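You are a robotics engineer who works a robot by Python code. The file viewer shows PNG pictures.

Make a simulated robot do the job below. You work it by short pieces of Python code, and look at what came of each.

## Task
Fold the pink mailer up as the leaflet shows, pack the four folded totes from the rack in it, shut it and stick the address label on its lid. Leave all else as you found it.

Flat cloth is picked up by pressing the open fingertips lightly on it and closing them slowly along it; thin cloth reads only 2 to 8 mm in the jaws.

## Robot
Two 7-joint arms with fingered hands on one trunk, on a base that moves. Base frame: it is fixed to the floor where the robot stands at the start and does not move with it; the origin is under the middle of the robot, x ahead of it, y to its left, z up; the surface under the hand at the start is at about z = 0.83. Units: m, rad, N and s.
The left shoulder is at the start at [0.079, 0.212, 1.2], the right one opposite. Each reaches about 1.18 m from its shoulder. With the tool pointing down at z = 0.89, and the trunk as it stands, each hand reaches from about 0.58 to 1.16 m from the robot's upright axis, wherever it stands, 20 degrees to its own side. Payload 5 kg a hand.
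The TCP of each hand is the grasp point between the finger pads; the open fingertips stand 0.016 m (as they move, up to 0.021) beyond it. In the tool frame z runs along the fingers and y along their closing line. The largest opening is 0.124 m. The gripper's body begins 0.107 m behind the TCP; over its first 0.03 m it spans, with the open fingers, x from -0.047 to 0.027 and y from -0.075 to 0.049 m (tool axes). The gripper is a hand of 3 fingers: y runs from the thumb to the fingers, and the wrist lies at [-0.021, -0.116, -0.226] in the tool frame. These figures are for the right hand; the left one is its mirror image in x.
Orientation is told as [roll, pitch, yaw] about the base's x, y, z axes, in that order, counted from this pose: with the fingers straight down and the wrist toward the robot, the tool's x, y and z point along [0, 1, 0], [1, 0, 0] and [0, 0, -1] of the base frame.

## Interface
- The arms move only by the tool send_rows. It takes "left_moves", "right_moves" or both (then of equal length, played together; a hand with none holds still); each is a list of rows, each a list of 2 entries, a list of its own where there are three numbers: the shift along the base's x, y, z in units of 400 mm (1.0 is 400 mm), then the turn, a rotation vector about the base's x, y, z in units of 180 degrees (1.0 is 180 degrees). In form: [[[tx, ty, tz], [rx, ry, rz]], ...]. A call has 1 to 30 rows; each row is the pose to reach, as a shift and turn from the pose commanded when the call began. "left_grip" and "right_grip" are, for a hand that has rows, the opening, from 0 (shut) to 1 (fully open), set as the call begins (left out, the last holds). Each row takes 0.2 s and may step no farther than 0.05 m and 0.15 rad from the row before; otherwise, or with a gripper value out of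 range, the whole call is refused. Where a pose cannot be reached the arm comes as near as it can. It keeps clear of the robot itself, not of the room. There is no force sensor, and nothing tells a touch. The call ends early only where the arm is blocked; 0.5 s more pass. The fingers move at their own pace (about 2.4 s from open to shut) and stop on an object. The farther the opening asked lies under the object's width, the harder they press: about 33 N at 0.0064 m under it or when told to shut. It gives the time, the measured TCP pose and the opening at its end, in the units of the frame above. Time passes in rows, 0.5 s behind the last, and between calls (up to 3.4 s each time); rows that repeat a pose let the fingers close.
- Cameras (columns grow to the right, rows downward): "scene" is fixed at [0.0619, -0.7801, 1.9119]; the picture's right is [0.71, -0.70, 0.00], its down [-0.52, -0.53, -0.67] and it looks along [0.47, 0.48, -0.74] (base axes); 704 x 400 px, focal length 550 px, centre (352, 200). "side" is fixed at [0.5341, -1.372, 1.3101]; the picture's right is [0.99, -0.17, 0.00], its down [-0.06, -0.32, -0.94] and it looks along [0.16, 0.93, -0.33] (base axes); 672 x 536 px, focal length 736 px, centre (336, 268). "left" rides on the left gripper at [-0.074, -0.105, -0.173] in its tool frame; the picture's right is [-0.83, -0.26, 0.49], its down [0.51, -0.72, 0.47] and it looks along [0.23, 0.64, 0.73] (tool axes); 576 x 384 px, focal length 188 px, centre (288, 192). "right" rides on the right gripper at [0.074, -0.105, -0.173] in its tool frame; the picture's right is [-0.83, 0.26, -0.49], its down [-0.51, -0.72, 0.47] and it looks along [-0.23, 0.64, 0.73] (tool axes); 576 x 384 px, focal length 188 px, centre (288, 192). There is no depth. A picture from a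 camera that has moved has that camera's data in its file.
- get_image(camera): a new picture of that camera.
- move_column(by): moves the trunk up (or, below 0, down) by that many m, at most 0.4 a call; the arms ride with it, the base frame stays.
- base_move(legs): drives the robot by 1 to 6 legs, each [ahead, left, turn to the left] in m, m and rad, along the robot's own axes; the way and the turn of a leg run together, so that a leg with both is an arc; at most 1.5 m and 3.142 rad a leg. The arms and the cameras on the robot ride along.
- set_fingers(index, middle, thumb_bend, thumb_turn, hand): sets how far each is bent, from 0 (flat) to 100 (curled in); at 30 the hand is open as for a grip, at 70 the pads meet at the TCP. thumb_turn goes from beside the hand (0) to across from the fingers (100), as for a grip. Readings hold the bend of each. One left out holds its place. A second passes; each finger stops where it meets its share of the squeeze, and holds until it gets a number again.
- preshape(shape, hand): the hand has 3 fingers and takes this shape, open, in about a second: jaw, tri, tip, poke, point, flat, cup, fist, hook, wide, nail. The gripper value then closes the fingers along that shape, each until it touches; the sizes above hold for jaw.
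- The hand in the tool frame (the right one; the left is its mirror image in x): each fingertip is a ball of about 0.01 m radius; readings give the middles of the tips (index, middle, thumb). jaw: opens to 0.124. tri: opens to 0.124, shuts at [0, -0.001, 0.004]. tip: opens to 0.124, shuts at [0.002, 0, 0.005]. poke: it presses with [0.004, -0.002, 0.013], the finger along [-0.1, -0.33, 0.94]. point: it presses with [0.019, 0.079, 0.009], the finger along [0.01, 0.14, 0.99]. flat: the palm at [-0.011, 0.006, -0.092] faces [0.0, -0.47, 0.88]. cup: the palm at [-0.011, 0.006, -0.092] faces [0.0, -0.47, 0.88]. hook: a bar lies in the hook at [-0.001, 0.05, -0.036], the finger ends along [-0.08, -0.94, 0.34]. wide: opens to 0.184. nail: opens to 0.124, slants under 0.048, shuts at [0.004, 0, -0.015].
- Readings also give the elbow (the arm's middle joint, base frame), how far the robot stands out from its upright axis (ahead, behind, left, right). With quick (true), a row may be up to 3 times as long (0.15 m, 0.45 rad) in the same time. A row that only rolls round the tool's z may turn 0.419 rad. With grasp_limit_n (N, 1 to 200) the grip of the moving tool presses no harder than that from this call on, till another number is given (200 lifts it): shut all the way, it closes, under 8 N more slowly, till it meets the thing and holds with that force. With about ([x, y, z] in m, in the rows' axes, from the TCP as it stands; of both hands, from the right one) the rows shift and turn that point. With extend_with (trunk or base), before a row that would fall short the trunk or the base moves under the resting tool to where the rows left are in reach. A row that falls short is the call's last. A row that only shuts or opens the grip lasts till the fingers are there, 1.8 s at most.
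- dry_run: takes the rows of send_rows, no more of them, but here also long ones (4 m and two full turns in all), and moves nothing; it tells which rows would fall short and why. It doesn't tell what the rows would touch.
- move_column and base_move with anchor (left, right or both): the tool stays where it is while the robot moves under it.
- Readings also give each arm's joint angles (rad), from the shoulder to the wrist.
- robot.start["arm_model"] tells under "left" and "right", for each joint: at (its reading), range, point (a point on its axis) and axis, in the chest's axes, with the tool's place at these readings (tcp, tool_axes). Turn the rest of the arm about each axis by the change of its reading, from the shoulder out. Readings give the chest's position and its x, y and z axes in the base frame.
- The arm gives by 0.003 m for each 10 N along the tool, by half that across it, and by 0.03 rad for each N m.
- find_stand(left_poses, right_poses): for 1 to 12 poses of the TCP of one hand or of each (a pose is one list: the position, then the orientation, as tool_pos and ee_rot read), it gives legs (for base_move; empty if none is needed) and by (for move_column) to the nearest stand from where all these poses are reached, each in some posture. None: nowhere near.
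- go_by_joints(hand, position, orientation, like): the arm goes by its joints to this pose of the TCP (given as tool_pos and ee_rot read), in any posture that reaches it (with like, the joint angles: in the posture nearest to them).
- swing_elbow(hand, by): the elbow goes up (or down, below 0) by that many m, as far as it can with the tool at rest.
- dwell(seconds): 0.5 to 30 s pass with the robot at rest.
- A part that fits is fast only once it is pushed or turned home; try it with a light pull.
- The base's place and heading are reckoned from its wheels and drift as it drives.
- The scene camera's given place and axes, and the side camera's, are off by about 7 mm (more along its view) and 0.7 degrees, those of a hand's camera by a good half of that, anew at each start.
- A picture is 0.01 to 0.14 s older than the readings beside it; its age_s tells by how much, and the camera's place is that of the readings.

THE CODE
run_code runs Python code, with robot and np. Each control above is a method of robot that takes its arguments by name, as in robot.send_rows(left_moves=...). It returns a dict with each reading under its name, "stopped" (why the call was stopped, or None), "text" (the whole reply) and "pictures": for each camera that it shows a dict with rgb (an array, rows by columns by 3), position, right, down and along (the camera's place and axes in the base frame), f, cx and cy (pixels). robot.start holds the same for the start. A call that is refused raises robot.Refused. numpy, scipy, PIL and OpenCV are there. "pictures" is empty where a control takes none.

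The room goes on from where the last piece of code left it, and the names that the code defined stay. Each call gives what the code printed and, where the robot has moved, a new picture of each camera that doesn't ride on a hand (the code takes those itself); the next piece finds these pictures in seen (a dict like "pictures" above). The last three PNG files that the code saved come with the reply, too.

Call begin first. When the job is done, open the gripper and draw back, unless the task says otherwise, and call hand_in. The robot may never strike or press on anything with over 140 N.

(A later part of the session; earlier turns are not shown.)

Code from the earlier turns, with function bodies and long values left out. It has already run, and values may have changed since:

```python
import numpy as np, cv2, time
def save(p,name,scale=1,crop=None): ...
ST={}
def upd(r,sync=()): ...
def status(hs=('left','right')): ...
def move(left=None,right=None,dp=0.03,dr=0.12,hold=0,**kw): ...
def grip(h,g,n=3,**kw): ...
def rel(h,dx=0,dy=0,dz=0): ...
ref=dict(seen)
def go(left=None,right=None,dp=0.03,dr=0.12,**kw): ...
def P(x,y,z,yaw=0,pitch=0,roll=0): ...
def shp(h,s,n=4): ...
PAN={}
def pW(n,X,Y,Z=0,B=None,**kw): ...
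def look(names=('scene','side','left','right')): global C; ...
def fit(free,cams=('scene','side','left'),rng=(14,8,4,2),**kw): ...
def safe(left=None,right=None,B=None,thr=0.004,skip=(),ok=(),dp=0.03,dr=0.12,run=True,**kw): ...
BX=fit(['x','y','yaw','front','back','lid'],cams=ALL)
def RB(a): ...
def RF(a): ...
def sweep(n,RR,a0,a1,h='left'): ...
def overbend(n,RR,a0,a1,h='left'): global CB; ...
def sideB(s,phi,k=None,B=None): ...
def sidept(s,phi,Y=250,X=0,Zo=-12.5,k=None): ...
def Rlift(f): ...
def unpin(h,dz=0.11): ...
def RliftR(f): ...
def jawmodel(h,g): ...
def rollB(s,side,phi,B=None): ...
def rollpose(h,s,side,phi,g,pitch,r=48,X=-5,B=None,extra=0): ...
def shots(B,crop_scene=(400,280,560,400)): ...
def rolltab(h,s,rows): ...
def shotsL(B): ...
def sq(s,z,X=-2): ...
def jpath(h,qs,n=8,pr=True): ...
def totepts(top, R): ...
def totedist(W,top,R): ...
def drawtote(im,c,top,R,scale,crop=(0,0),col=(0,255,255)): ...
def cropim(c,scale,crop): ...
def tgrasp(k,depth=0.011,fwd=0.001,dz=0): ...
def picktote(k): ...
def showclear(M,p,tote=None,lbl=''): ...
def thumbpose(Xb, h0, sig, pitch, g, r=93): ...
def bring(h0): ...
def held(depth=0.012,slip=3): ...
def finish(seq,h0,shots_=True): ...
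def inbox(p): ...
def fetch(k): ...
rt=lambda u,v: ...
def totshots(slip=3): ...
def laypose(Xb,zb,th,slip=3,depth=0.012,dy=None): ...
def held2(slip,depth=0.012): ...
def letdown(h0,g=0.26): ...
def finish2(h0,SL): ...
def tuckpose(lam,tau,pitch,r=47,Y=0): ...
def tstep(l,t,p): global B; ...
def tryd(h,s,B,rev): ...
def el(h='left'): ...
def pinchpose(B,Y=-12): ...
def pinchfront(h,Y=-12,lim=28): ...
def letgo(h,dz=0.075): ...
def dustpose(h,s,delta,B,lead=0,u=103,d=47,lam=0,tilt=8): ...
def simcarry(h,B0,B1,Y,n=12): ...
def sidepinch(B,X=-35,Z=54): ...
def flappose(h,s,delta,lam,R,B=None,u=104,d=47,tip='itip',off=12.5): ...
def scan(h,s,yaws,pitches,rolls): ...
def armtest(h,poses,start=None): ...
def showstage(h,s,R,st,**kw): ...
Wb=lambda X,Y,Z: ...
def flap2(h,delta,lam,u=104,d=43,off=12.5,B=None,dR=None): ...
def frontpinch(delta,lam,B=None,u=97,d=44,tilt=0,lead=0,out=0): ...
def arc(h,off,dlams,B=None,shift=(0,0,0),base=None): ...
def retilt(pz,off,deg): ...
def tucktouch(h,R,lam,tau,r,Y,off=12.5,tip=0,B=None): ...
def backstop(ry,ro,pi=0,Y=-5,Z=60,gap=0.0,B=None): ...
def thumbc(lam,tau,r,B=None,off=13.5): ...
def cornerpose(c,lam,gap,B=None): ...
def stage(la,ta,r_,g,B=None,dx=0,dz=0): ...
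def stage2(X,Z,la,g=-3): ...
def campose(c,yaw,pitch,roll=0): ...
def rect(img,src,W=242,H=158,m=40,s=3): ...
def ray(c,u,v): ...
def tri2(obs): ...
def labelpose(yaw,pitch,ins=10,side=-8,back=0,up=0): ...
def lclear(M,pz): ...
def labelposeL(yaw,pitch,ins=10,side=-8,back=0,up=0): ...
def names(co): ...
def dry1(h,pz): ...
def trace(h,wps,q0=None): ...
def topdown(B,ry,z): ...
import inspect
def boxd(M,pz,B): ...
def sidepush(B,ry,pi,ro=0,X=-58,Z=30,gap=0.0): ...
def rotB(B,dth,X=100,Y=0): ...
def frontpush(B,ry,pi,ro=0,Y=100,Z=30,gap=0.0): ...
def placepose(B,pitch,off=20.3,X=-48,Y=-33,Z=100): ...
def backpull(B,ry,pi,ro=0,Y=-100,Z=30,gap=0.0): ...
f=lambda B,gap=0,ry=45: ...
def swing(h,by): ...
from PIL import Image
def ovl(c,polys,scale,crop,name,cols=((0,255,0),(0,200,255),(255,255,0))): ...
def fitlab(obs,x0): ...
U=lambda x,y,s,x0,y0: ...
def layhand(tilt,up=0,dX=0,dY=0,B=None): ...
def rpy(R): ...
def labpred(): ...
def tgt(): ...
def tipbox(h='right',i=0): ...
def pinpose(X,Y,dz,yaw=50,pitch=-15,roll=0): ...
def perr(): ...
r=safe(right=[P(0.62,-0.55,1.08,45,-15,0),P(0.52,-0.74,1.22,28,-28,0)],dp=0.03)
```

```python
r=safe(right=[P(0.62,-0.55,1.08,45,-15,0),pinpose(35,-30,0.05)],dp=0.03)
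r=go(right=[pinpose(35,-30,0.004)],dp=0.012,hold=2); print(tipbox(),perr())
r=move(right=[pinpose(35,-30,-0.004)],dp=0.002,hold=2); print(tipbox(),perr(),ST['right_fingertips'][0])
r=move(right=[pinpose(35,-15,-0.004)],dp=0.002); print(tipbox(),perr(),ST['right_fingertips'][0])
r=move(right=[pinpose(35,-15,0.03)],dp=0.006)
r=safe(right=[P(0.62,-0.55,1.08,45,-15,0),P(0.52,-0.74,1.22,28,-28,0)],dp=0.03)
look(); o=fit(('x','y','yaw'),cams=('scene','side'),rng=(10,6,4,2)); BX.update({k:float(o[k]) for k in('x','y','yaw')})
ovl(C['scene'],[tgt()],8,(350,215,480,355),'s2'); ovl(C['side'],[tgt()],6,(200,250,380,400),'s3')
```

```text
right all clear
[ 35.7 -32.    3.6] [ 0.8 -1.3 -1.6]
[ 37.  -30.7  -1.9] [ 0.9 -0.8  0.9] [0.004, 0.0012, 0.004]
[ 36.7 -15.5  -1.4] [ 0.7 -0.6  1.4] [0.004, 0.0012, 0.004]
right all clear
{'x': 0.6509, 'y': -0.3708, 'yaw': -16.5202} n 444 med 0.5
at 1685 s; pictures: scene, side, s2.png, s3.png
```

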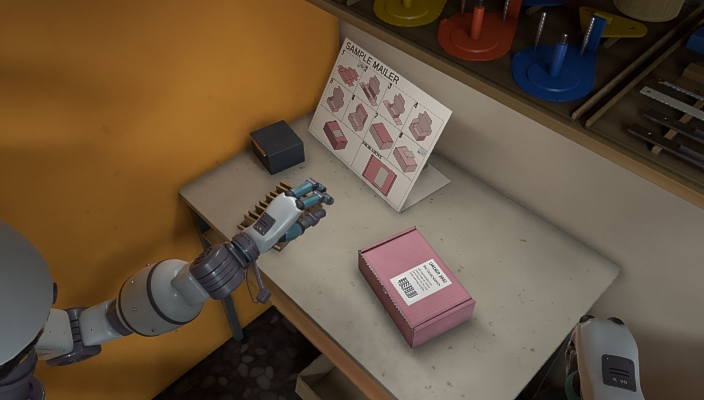

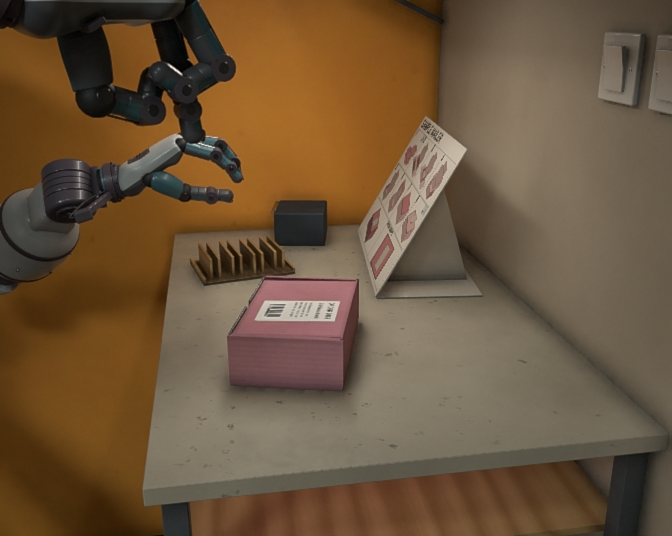

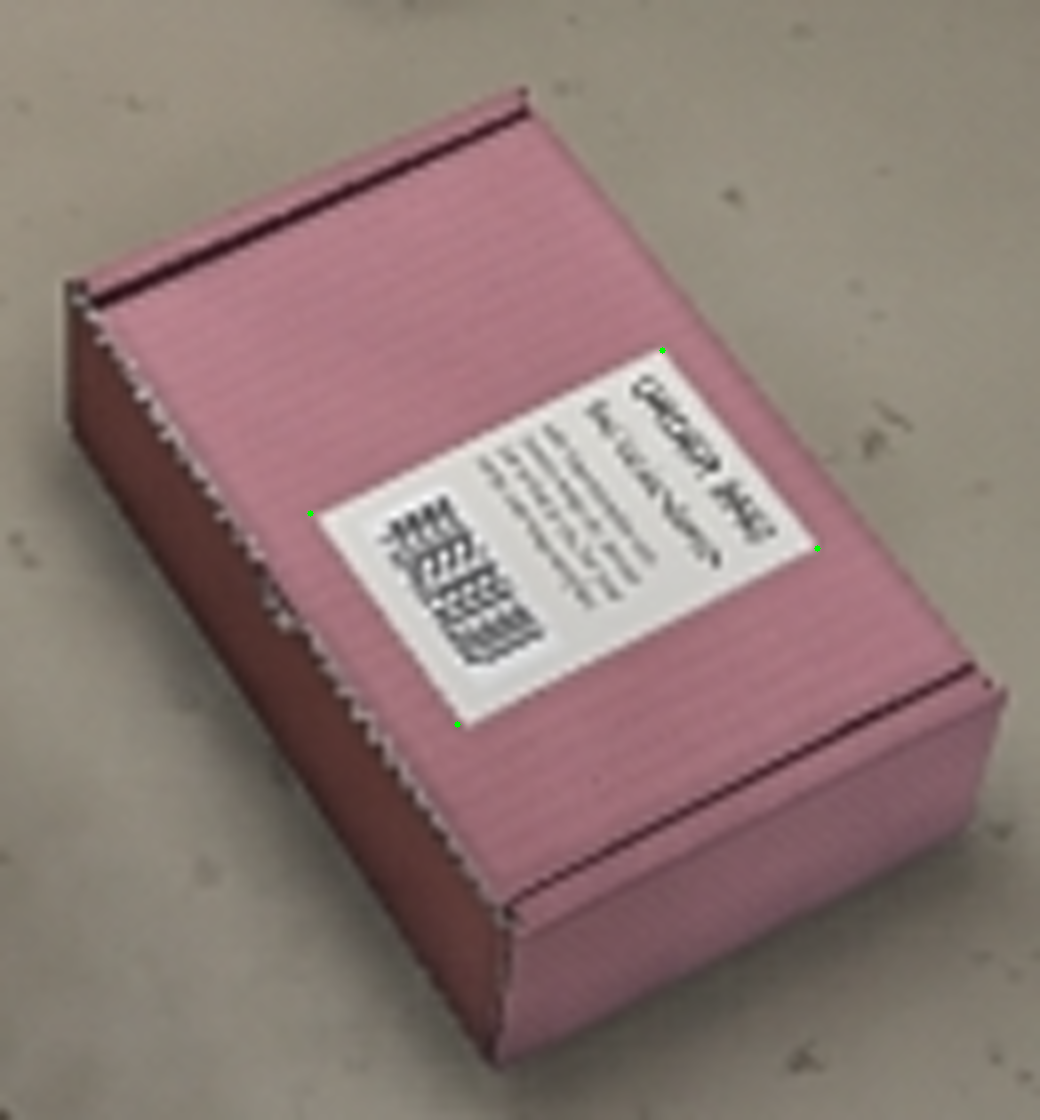

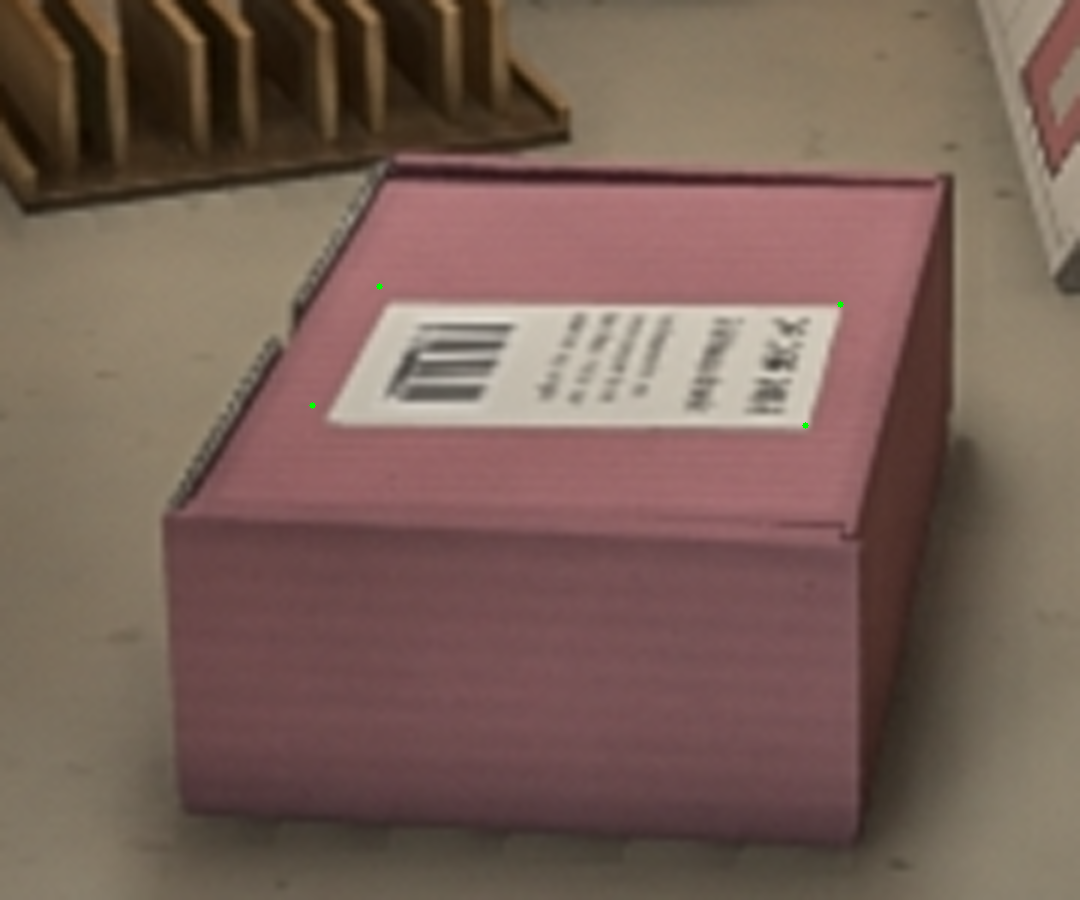

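```python
for k in ('base','front','lid','tuck','dustL','innerL'):
    print(k,PAN[k] if not isinstance(PAN[k],np.ndarray) else PAN[k].round(4))
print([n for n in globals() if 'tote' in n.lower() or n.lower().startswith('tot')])
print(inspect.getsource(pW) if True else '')
```

```text
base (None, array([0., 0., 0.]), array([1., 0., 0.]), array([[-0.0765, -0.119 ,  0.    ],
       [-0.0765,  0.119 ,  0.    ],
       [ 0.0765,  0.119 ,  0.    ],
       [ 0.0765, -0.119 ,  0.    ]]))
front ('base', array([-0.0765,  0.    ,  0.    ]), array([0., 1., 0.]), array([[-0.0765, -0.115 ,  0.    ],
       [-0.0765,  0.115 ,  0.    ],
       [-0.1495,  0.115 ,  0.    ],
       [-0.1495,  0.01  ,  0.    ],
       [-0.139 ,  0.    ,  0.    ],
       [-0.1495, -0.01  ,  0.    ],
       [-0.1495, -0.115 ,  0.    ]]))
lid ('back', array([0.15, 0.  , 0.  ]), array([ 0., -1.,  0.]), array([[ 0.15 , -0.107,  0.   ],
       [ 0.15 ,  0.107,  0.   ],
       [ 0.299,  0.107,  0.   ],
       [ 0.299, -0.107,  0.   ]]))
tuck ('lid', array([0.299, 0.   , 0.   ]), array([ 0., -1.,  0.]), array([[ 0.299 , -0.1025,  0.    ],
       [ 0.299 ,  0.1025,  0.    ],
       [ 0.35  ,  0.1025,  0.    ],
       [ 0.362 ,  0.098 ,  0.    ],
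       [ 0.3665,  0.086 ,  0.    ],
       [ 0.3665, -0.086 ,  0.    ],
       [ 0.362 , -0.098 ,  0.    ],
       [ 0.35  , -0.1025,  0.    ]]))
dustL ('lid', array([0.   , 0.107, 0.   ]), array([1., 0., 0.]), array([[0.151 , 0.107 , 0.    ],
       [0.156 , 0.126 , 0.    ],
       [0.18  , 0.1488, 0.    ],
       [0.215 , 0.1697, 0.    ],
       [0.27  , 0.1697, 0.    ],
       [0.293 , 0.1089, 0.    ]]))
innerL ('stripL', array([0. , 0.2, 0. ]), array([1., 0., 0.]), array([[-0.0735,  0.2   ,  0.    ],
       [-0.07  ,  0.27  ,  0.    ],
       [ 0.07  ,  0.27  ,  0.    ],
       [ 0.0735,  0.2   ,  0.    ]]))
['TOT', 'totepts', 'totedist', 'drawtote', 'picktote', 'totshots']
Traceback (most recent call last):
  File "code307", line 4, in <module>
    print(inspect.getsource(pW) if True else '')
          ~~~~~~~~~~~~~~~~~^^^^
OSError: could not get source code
at 1685 s; pictures: none, as the robot has not moved
```

```python
r=safe(right=[P(0.62,-0.55,1.08,45,-15,0),pinpose(0,-20,0.05)],dp=0.03)
r=go(right=[pinpose(0,-20,0.004)],dp=0.012,hold=2); print(tipbox(),perr())
for dz in (-0.002,-0.004,-0.006,-0.008,-0.010):
    r=move(right=[pinpose(0,-20,dz)],dp=0.002,hold=2); print(dz,r['stopped'],tipbox(),perr(),ST['right_fingertips'][0])
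    if perr()[2]>4.5: break
look(); ovl(C['right'],[tgt()],4,(130,150,400,384),'s1'); ovl(C['side'],[tgt()],6,(200,220,380,400),'s3')
```

```text
right all clear
[  1.6 -20.8   2.7] [ 0.9 -2.3 -2.7]
-0.002 None [  2.8 -19.3  -2. ] [ 2.5 -1.2 -1.4] [0.0053, 0.0021, 0.004]
-0.004 None [  2.7 -19.3  -2.4] [ 2.4 -1.1  0.2] [0.0053, 0.0021, 0.004]
-0.006 None [  3.6 -21.   -1.4] [ 2.1 -1.5  3.3] [0.0038, 0.0014, 0.0039]
-0.008 None [  3.3 -21.2  -1.7] [ 1.7 -1.6  5. ] [0.0038, 0.0014, 0.0039]
at 1694 s; pictures: scene, side, s1.png, s3.png
```

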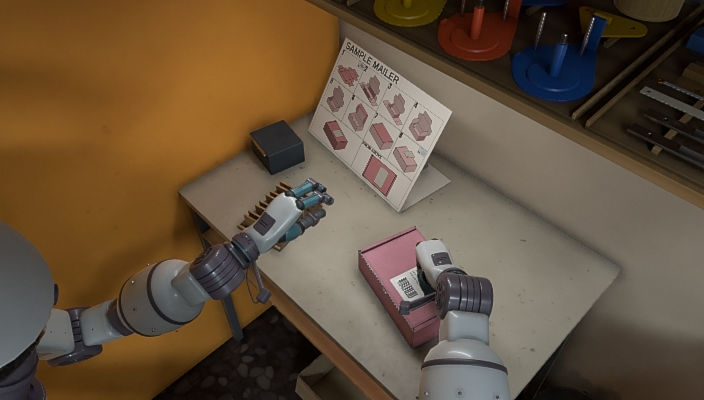

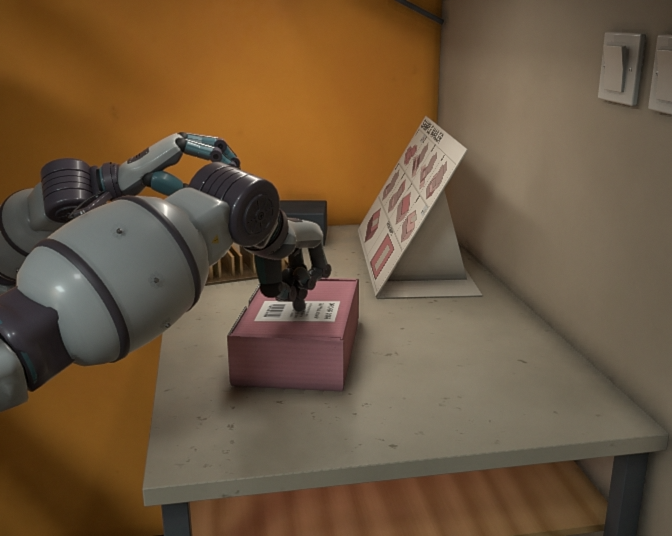

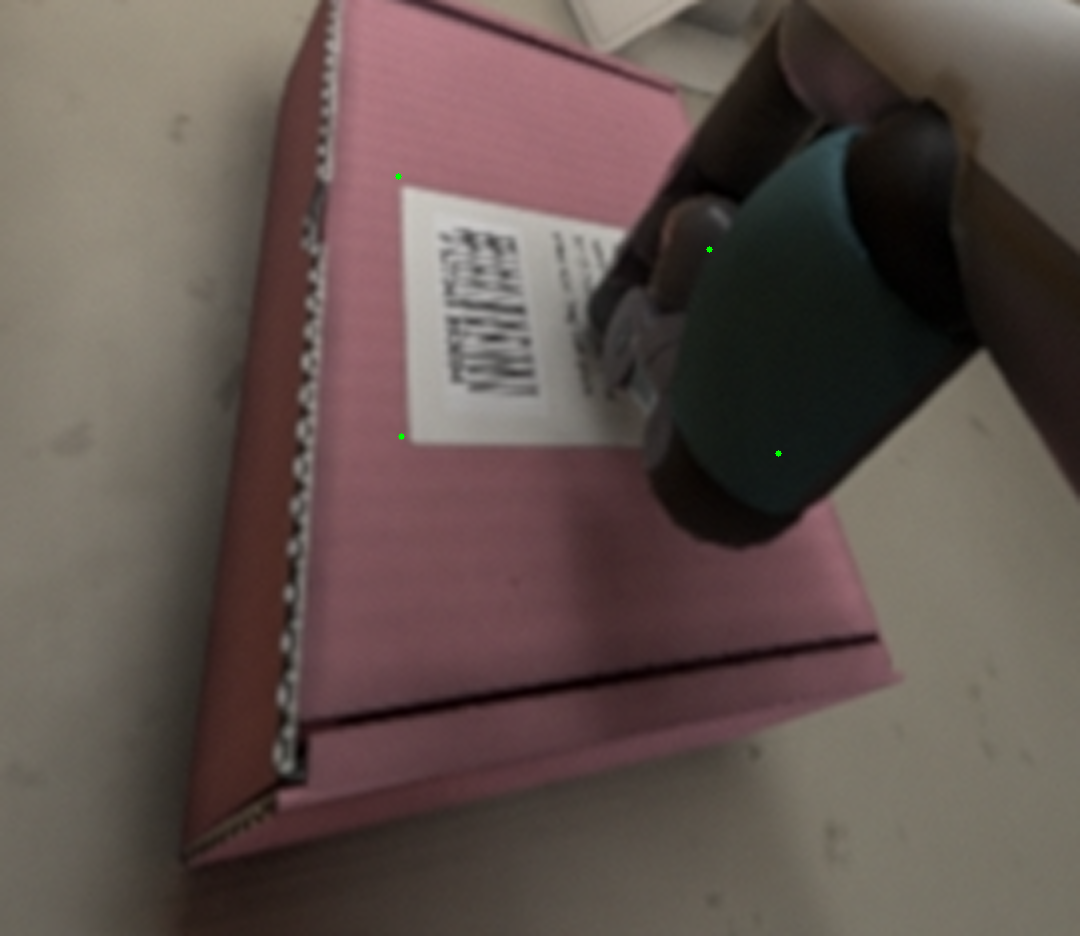

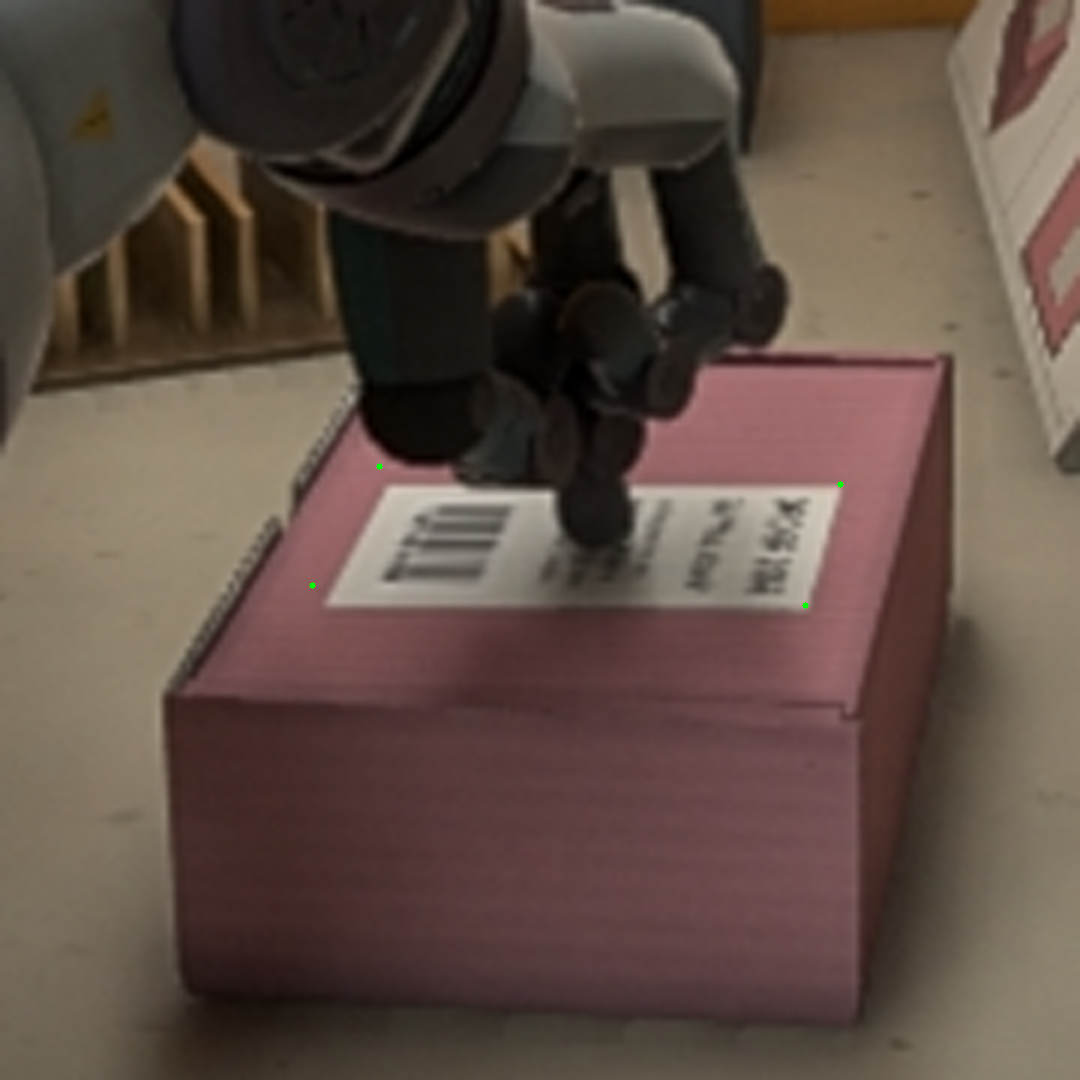

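```python
r=robot.dwell(seconds=2.0); upd(r)
r=move(right=[pinpose(0,-6,-0.0075)],dp=0.002); print(r['stopped'],tipbox(),perr(),ST['right_fingertips'][0])
r=move(right=[pinpose(0,-6,0.03)],dp=0.006)
r=safe(right=[P(0.62,-0.55,1.08,45,-15,0),P(0.52,-0.74,1.22,28,-28,0)],dp=0.03)
look(); o=fit(('x','y','yaw'),cams=('scene','side'),rng=(10,6,4,2)); BX.update({k:float(o[k]) for k in('x','y','yaw')})
ovl(C['scene'],[tgt()],8,(350,215,480,355),'s2'); ovl(C['side'],[tgt()],6,(200,250,380,400),'s3')
```

```text
None [ -4.4 -15.2  -1.8] [ 0.1 -2.2  3.8] [0.0067, -0.0071, 0.0011]
right all clear
{'x': 0.6508, 'y': -0.3708, 'yaw': -16.4599} n 439 med 0.51
at 1704 s; pictures: scene, side, s2.png, s3.png
```

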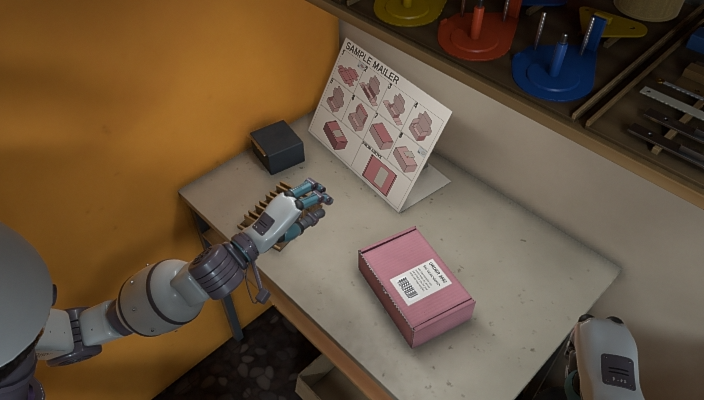

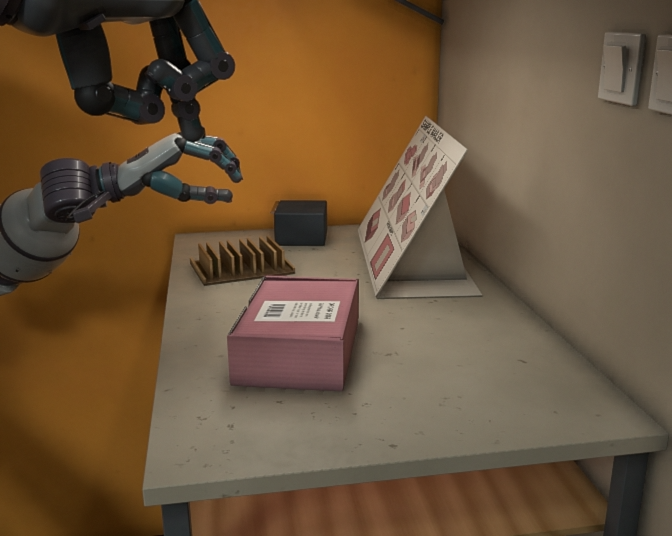

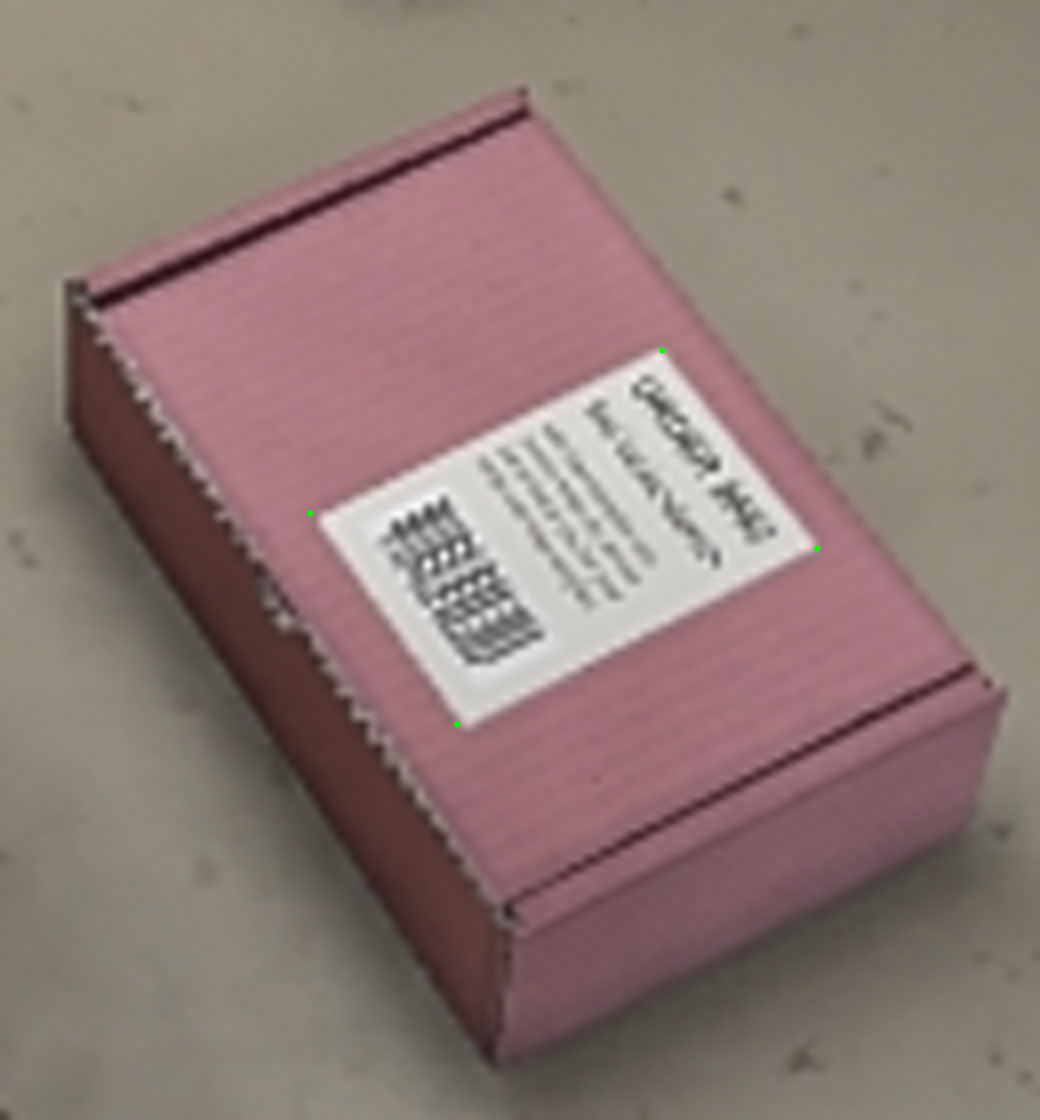

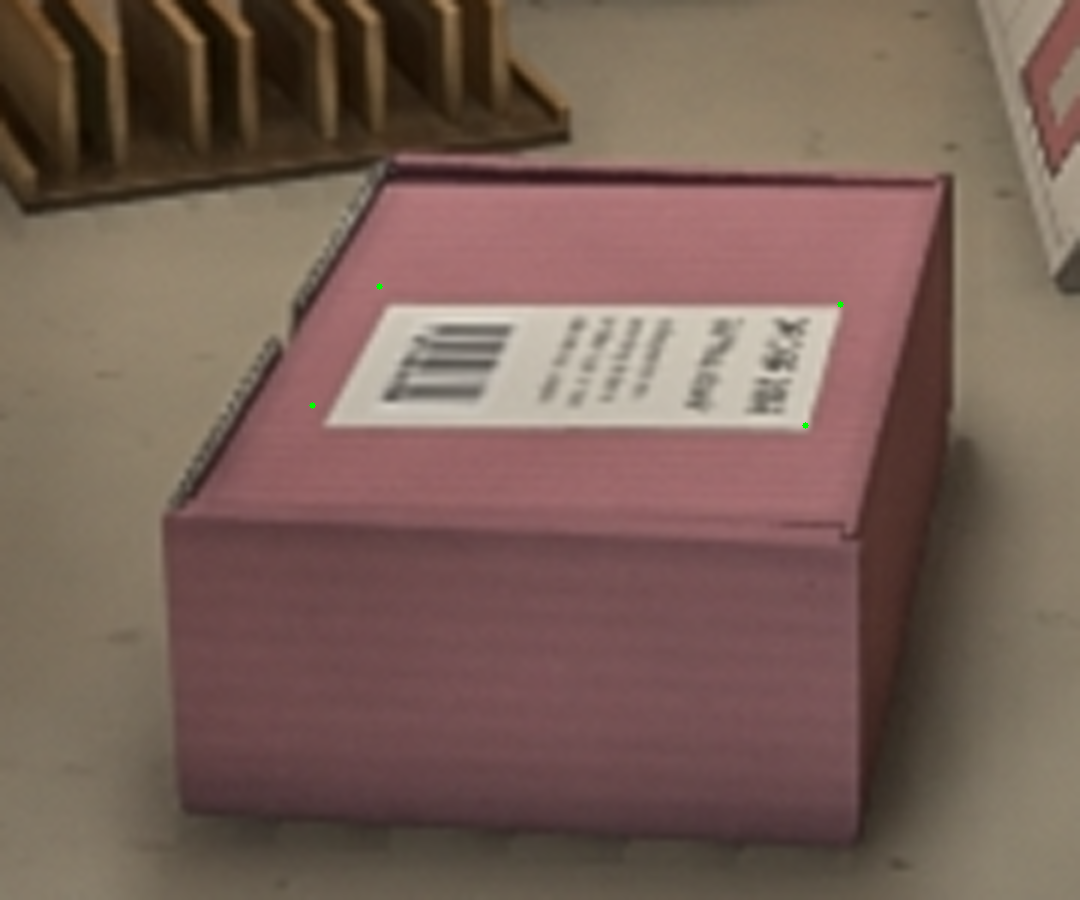

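```python
print(ST['right_fingertips'][0],ST['right_bend'])
if abs(ST['right_fingertips'][0][1]-0.001)>0.003:
    shp('right','poke'); print(ST['right_fingertips'][0])
r=safe(right=[P(0.62,-0.55,1.08,45,-15,0),pinpose(42,-45,0.05)],dp=0.03)
for X,Y in ((42,-45),(42,-20),(42,5),(-2,5),(-42,5),(-42,-20),(-42,-45),(-2,-45)):
    z0=X*0.00003
    r=go(right=[pinpose(X,Y,z0+0.009),pinpose(X,Y,z0+0.002)],dp=0.015)
    r=move(right=[pinpose(X,Y,z0-0.007)],dp=0.003,hold=4); print(X,Y,r['stopped'],tipbox(),perr(),ST['right_fingertips'][0])
    r=move(right=[pinpose(X,Y,z0+0.009)],dp=0.006)
r=safe(right=[rel('right',0,0,0.05),P(0.62,-0.55,1.08,45,-15,0),P(0.52,-0.74,1.22,28,-28,0)],dp=0.03)
look(); o=fit(('x','y','yaw'),cams=('scene','side'),rng=(10,6,4,2)); BX.update({k:float(o[k]) for k in('x','y','yaw')})
ovl(C['scene'],[tgt()],8,(350,215,480,355),'s2'); ovl(C['side'],[tgt()],6,(200,250,380,400),'s3')
```

```text
[0.0048, 0.0012, 0.0042] [71.0, 93.0, 100.0, 100.0]
right all clear
42 -45 None [ 44.1 -45.3  -2. ] [ 0.8 -0.1  2.3] [0.0034, 0.0012, 0.0037]
42 -20 None [ 43.7 -21.7  -2.2] [ 1.9 -1.4  3.3] [0.005, -0.0002, 0.0046]
42 5 None [43.8  5.4 -1.3] [ 0.4 -0.4  3.1] [0.004, 0.0022, 0.0041]
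-2 5 None [-0.5  3.9 -3.6] [ 1.1 -1.1  2.1] [0.0046, 0.0008, 0.0037]
-42 5 None [-39.2   4.5  -5.3] [ 1.8 -1.2  1.8] [0.0043, 0.0014, 0.0041]
-42 -20 None [-40.4 -21.8  -3.9] [-0.1 -1.7  3.3] [0.0038, 0.0013, 0.0042]
-42 -45 None [-42.3 -45.6  -5. ] [-0.4 -0.5  1.8] [0.0049, 0.001, 0.0037]
-2 -45 None [ -0.5 -47.8  -3.7] [ 1.4 -1.3  2.2] [0.0043, -0.0007, 0.0035]
right all clear
{'x': 0.6508, 'y': -0.3707, 'yaw': -16.531} n 437 med 0.49
at 1743 s; pictures: scene, side, s2.png, s3.png
```

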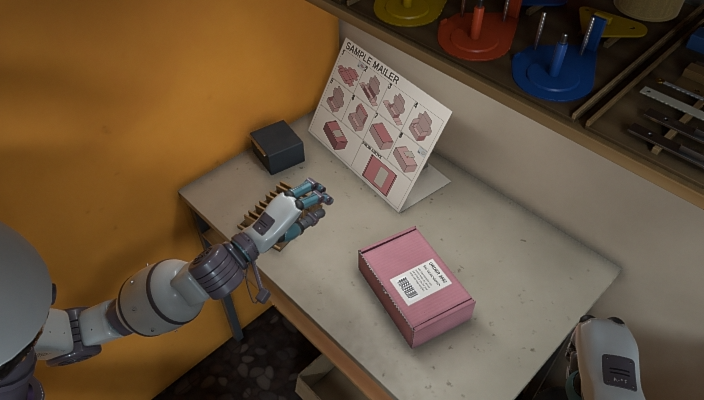

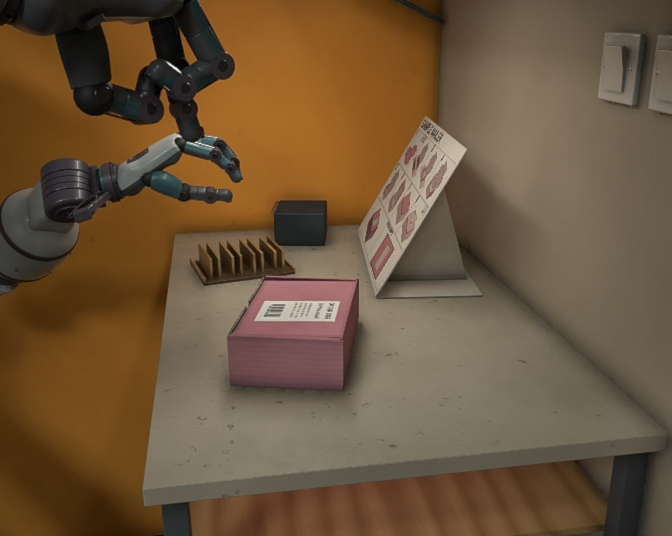

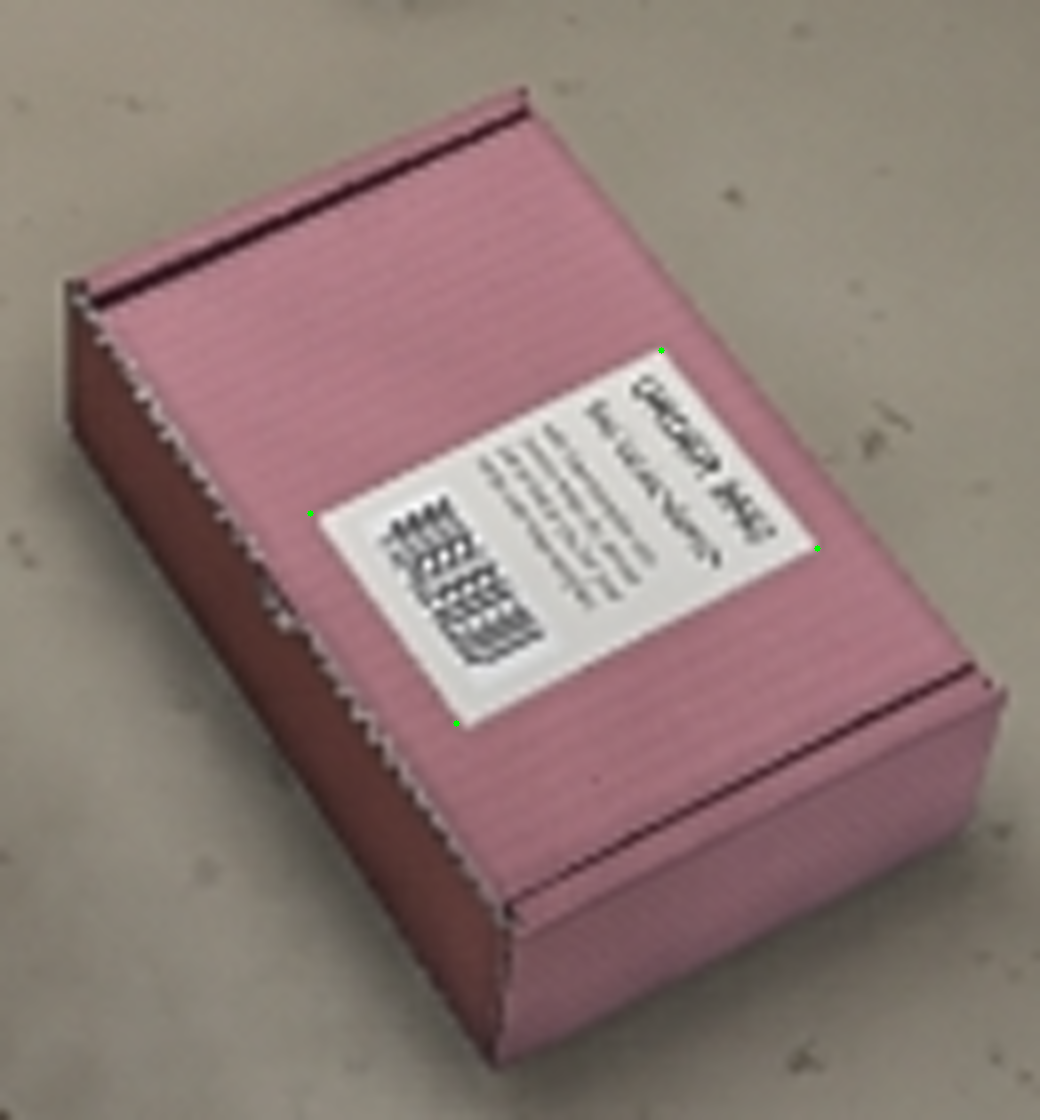

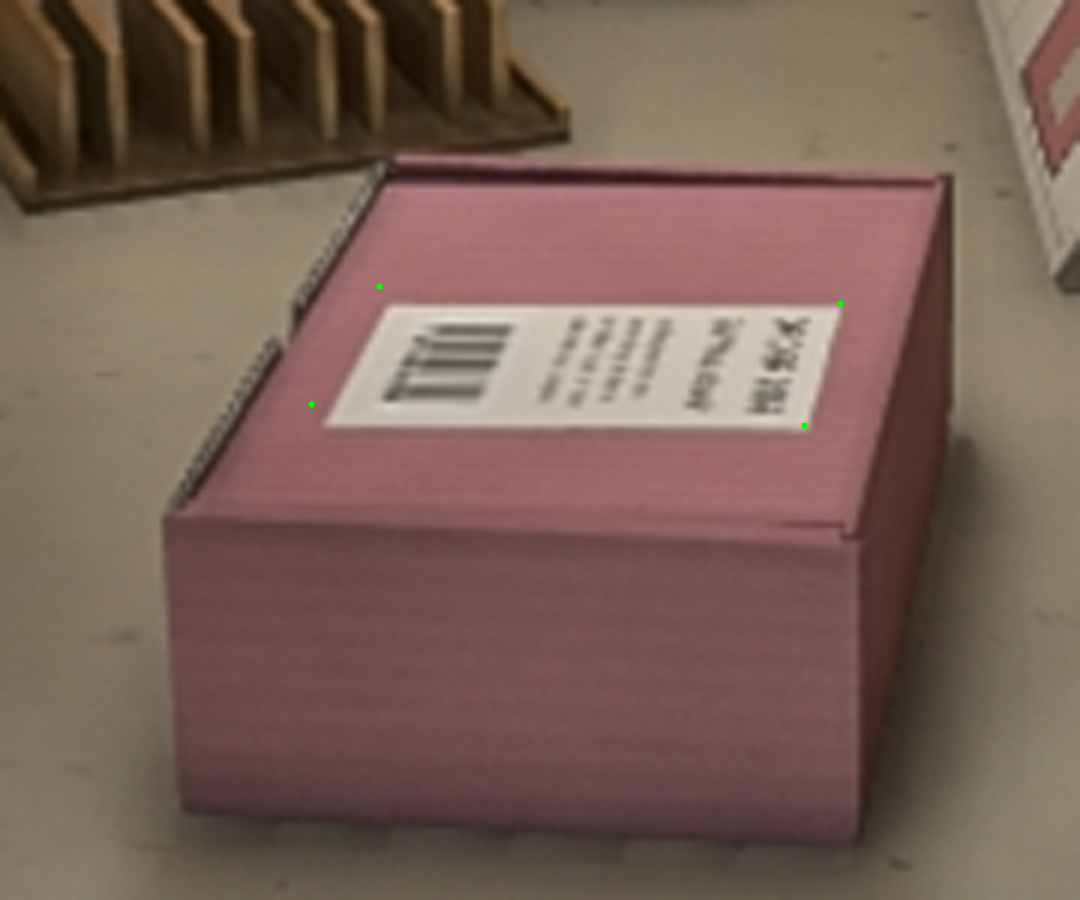

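```python
shp('right','jaw'); shp('left','jaw')
w=[P(0.50,-0.33,1.12,-3,-45,0)]
trace('left',w)
r=safe(left=w,dp=0.025); print(r['stopped'])
grip('left',1.0); grip('right',1.0)
r=robot.dwell(seconds=8); upd(r); status()
look()
r0=ref['scene']['rgb'] if isinstance(ref['scene'],dict) else ref['scene']; r1=ref['side']['rgb'] if isinstance(ref['side'],dict) else ref['side']
Image.fromarray(np.vstack([r0,C['scene']['rgb']])).resize((1056,1200),Image.LANCZOS).save('s1.png')
Image.fromarray(np.hstack([r1,C['side']['rgb']])).save('s2.png')
save(C['left'],'s3',2)
```

```text
1 [ 0.5  -0.33  1.12] q [ 1.01  0.07 -0.7   2.37 -0.45 -1.55  0.51] elbow [ 0.18 -0.06  0.83] wrist [ 0.26 -0.3   1.2 ] err 0.000 m 0.13
left all clear
None
left p [ 0.4998 -0.3301  1.1207] rpy [  0.2 -45.   -3.2] err mm [-0.2 -0.1  0.7] deg [ 0.1 -0.  -0. ] gap 0.123 bend [31.0, 30.0, 33.0, 97.0]
    q [1.122, 0.187, -0.805, 2.367, -0.4, -1.621, 0.675] elbow [0.217, -0.005, 0.8652]
right p [ 0.521  -0.7408  1.2201] rpy [ -0.1 -27.4  28.2] err mm [ 1.  -0.8  0.1] deg [-0.3  0.5  0.2] gap 0.1177 bend [31.0, 30.0, 33.0, 97.0]
    q [1.082, 1.62, -0.337, 1.927, 1.913, -0.689, -0.227] elbow [-0.0659, -0.972, 1.2611]
at 1763 s; pictures: scene, side, s1.png, s2.png, s3.png
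```

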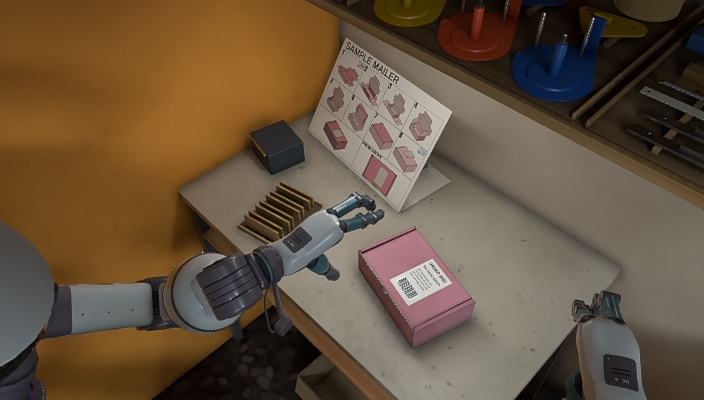

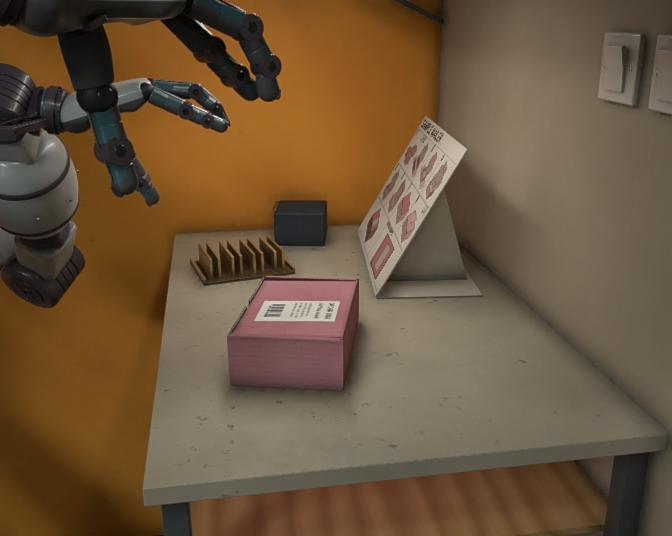

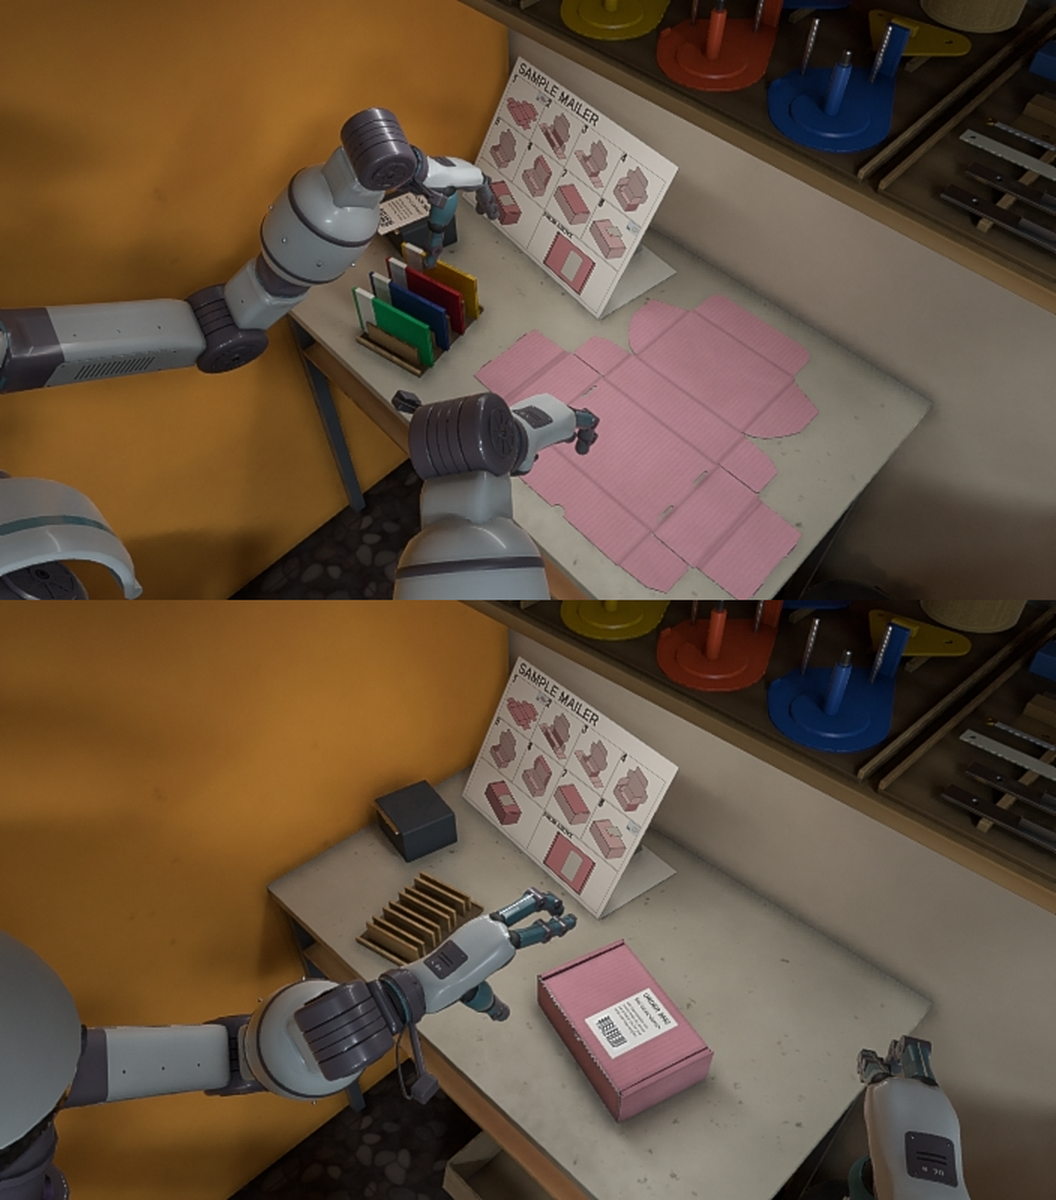

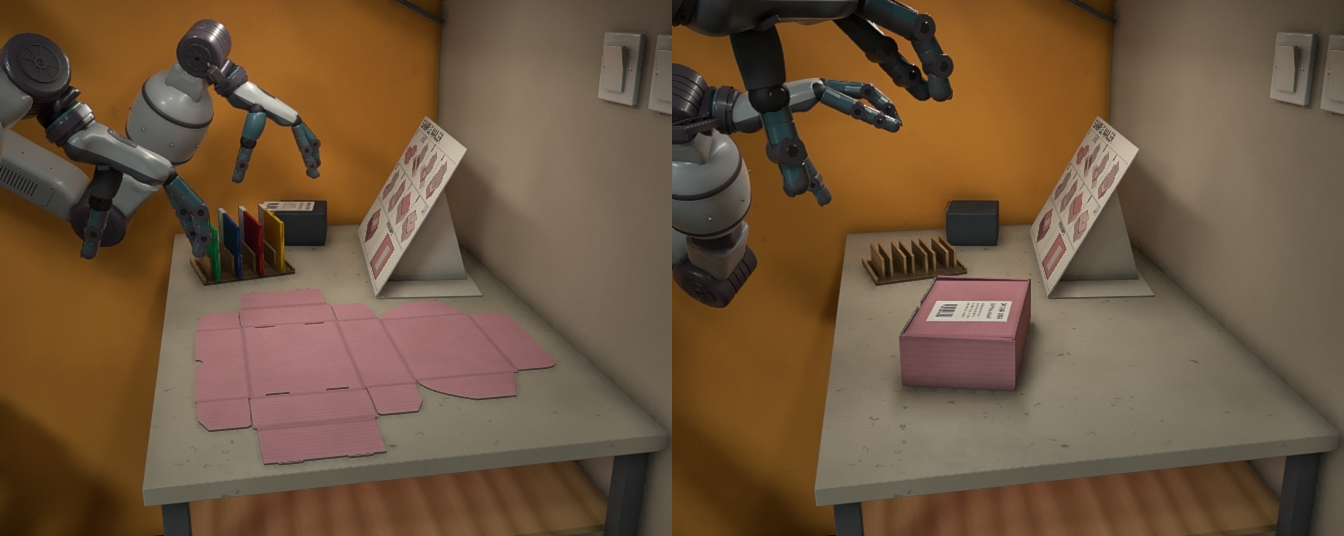

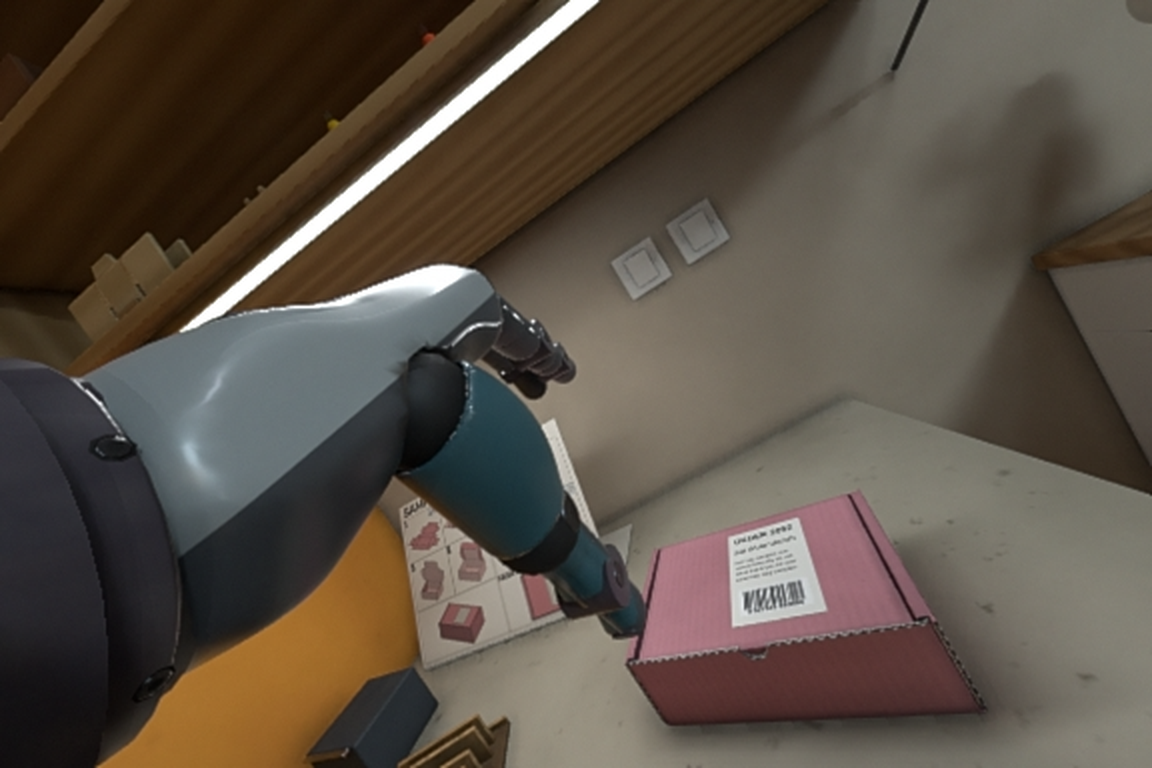

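Request:
hand_in()

```text
Handed in.
```

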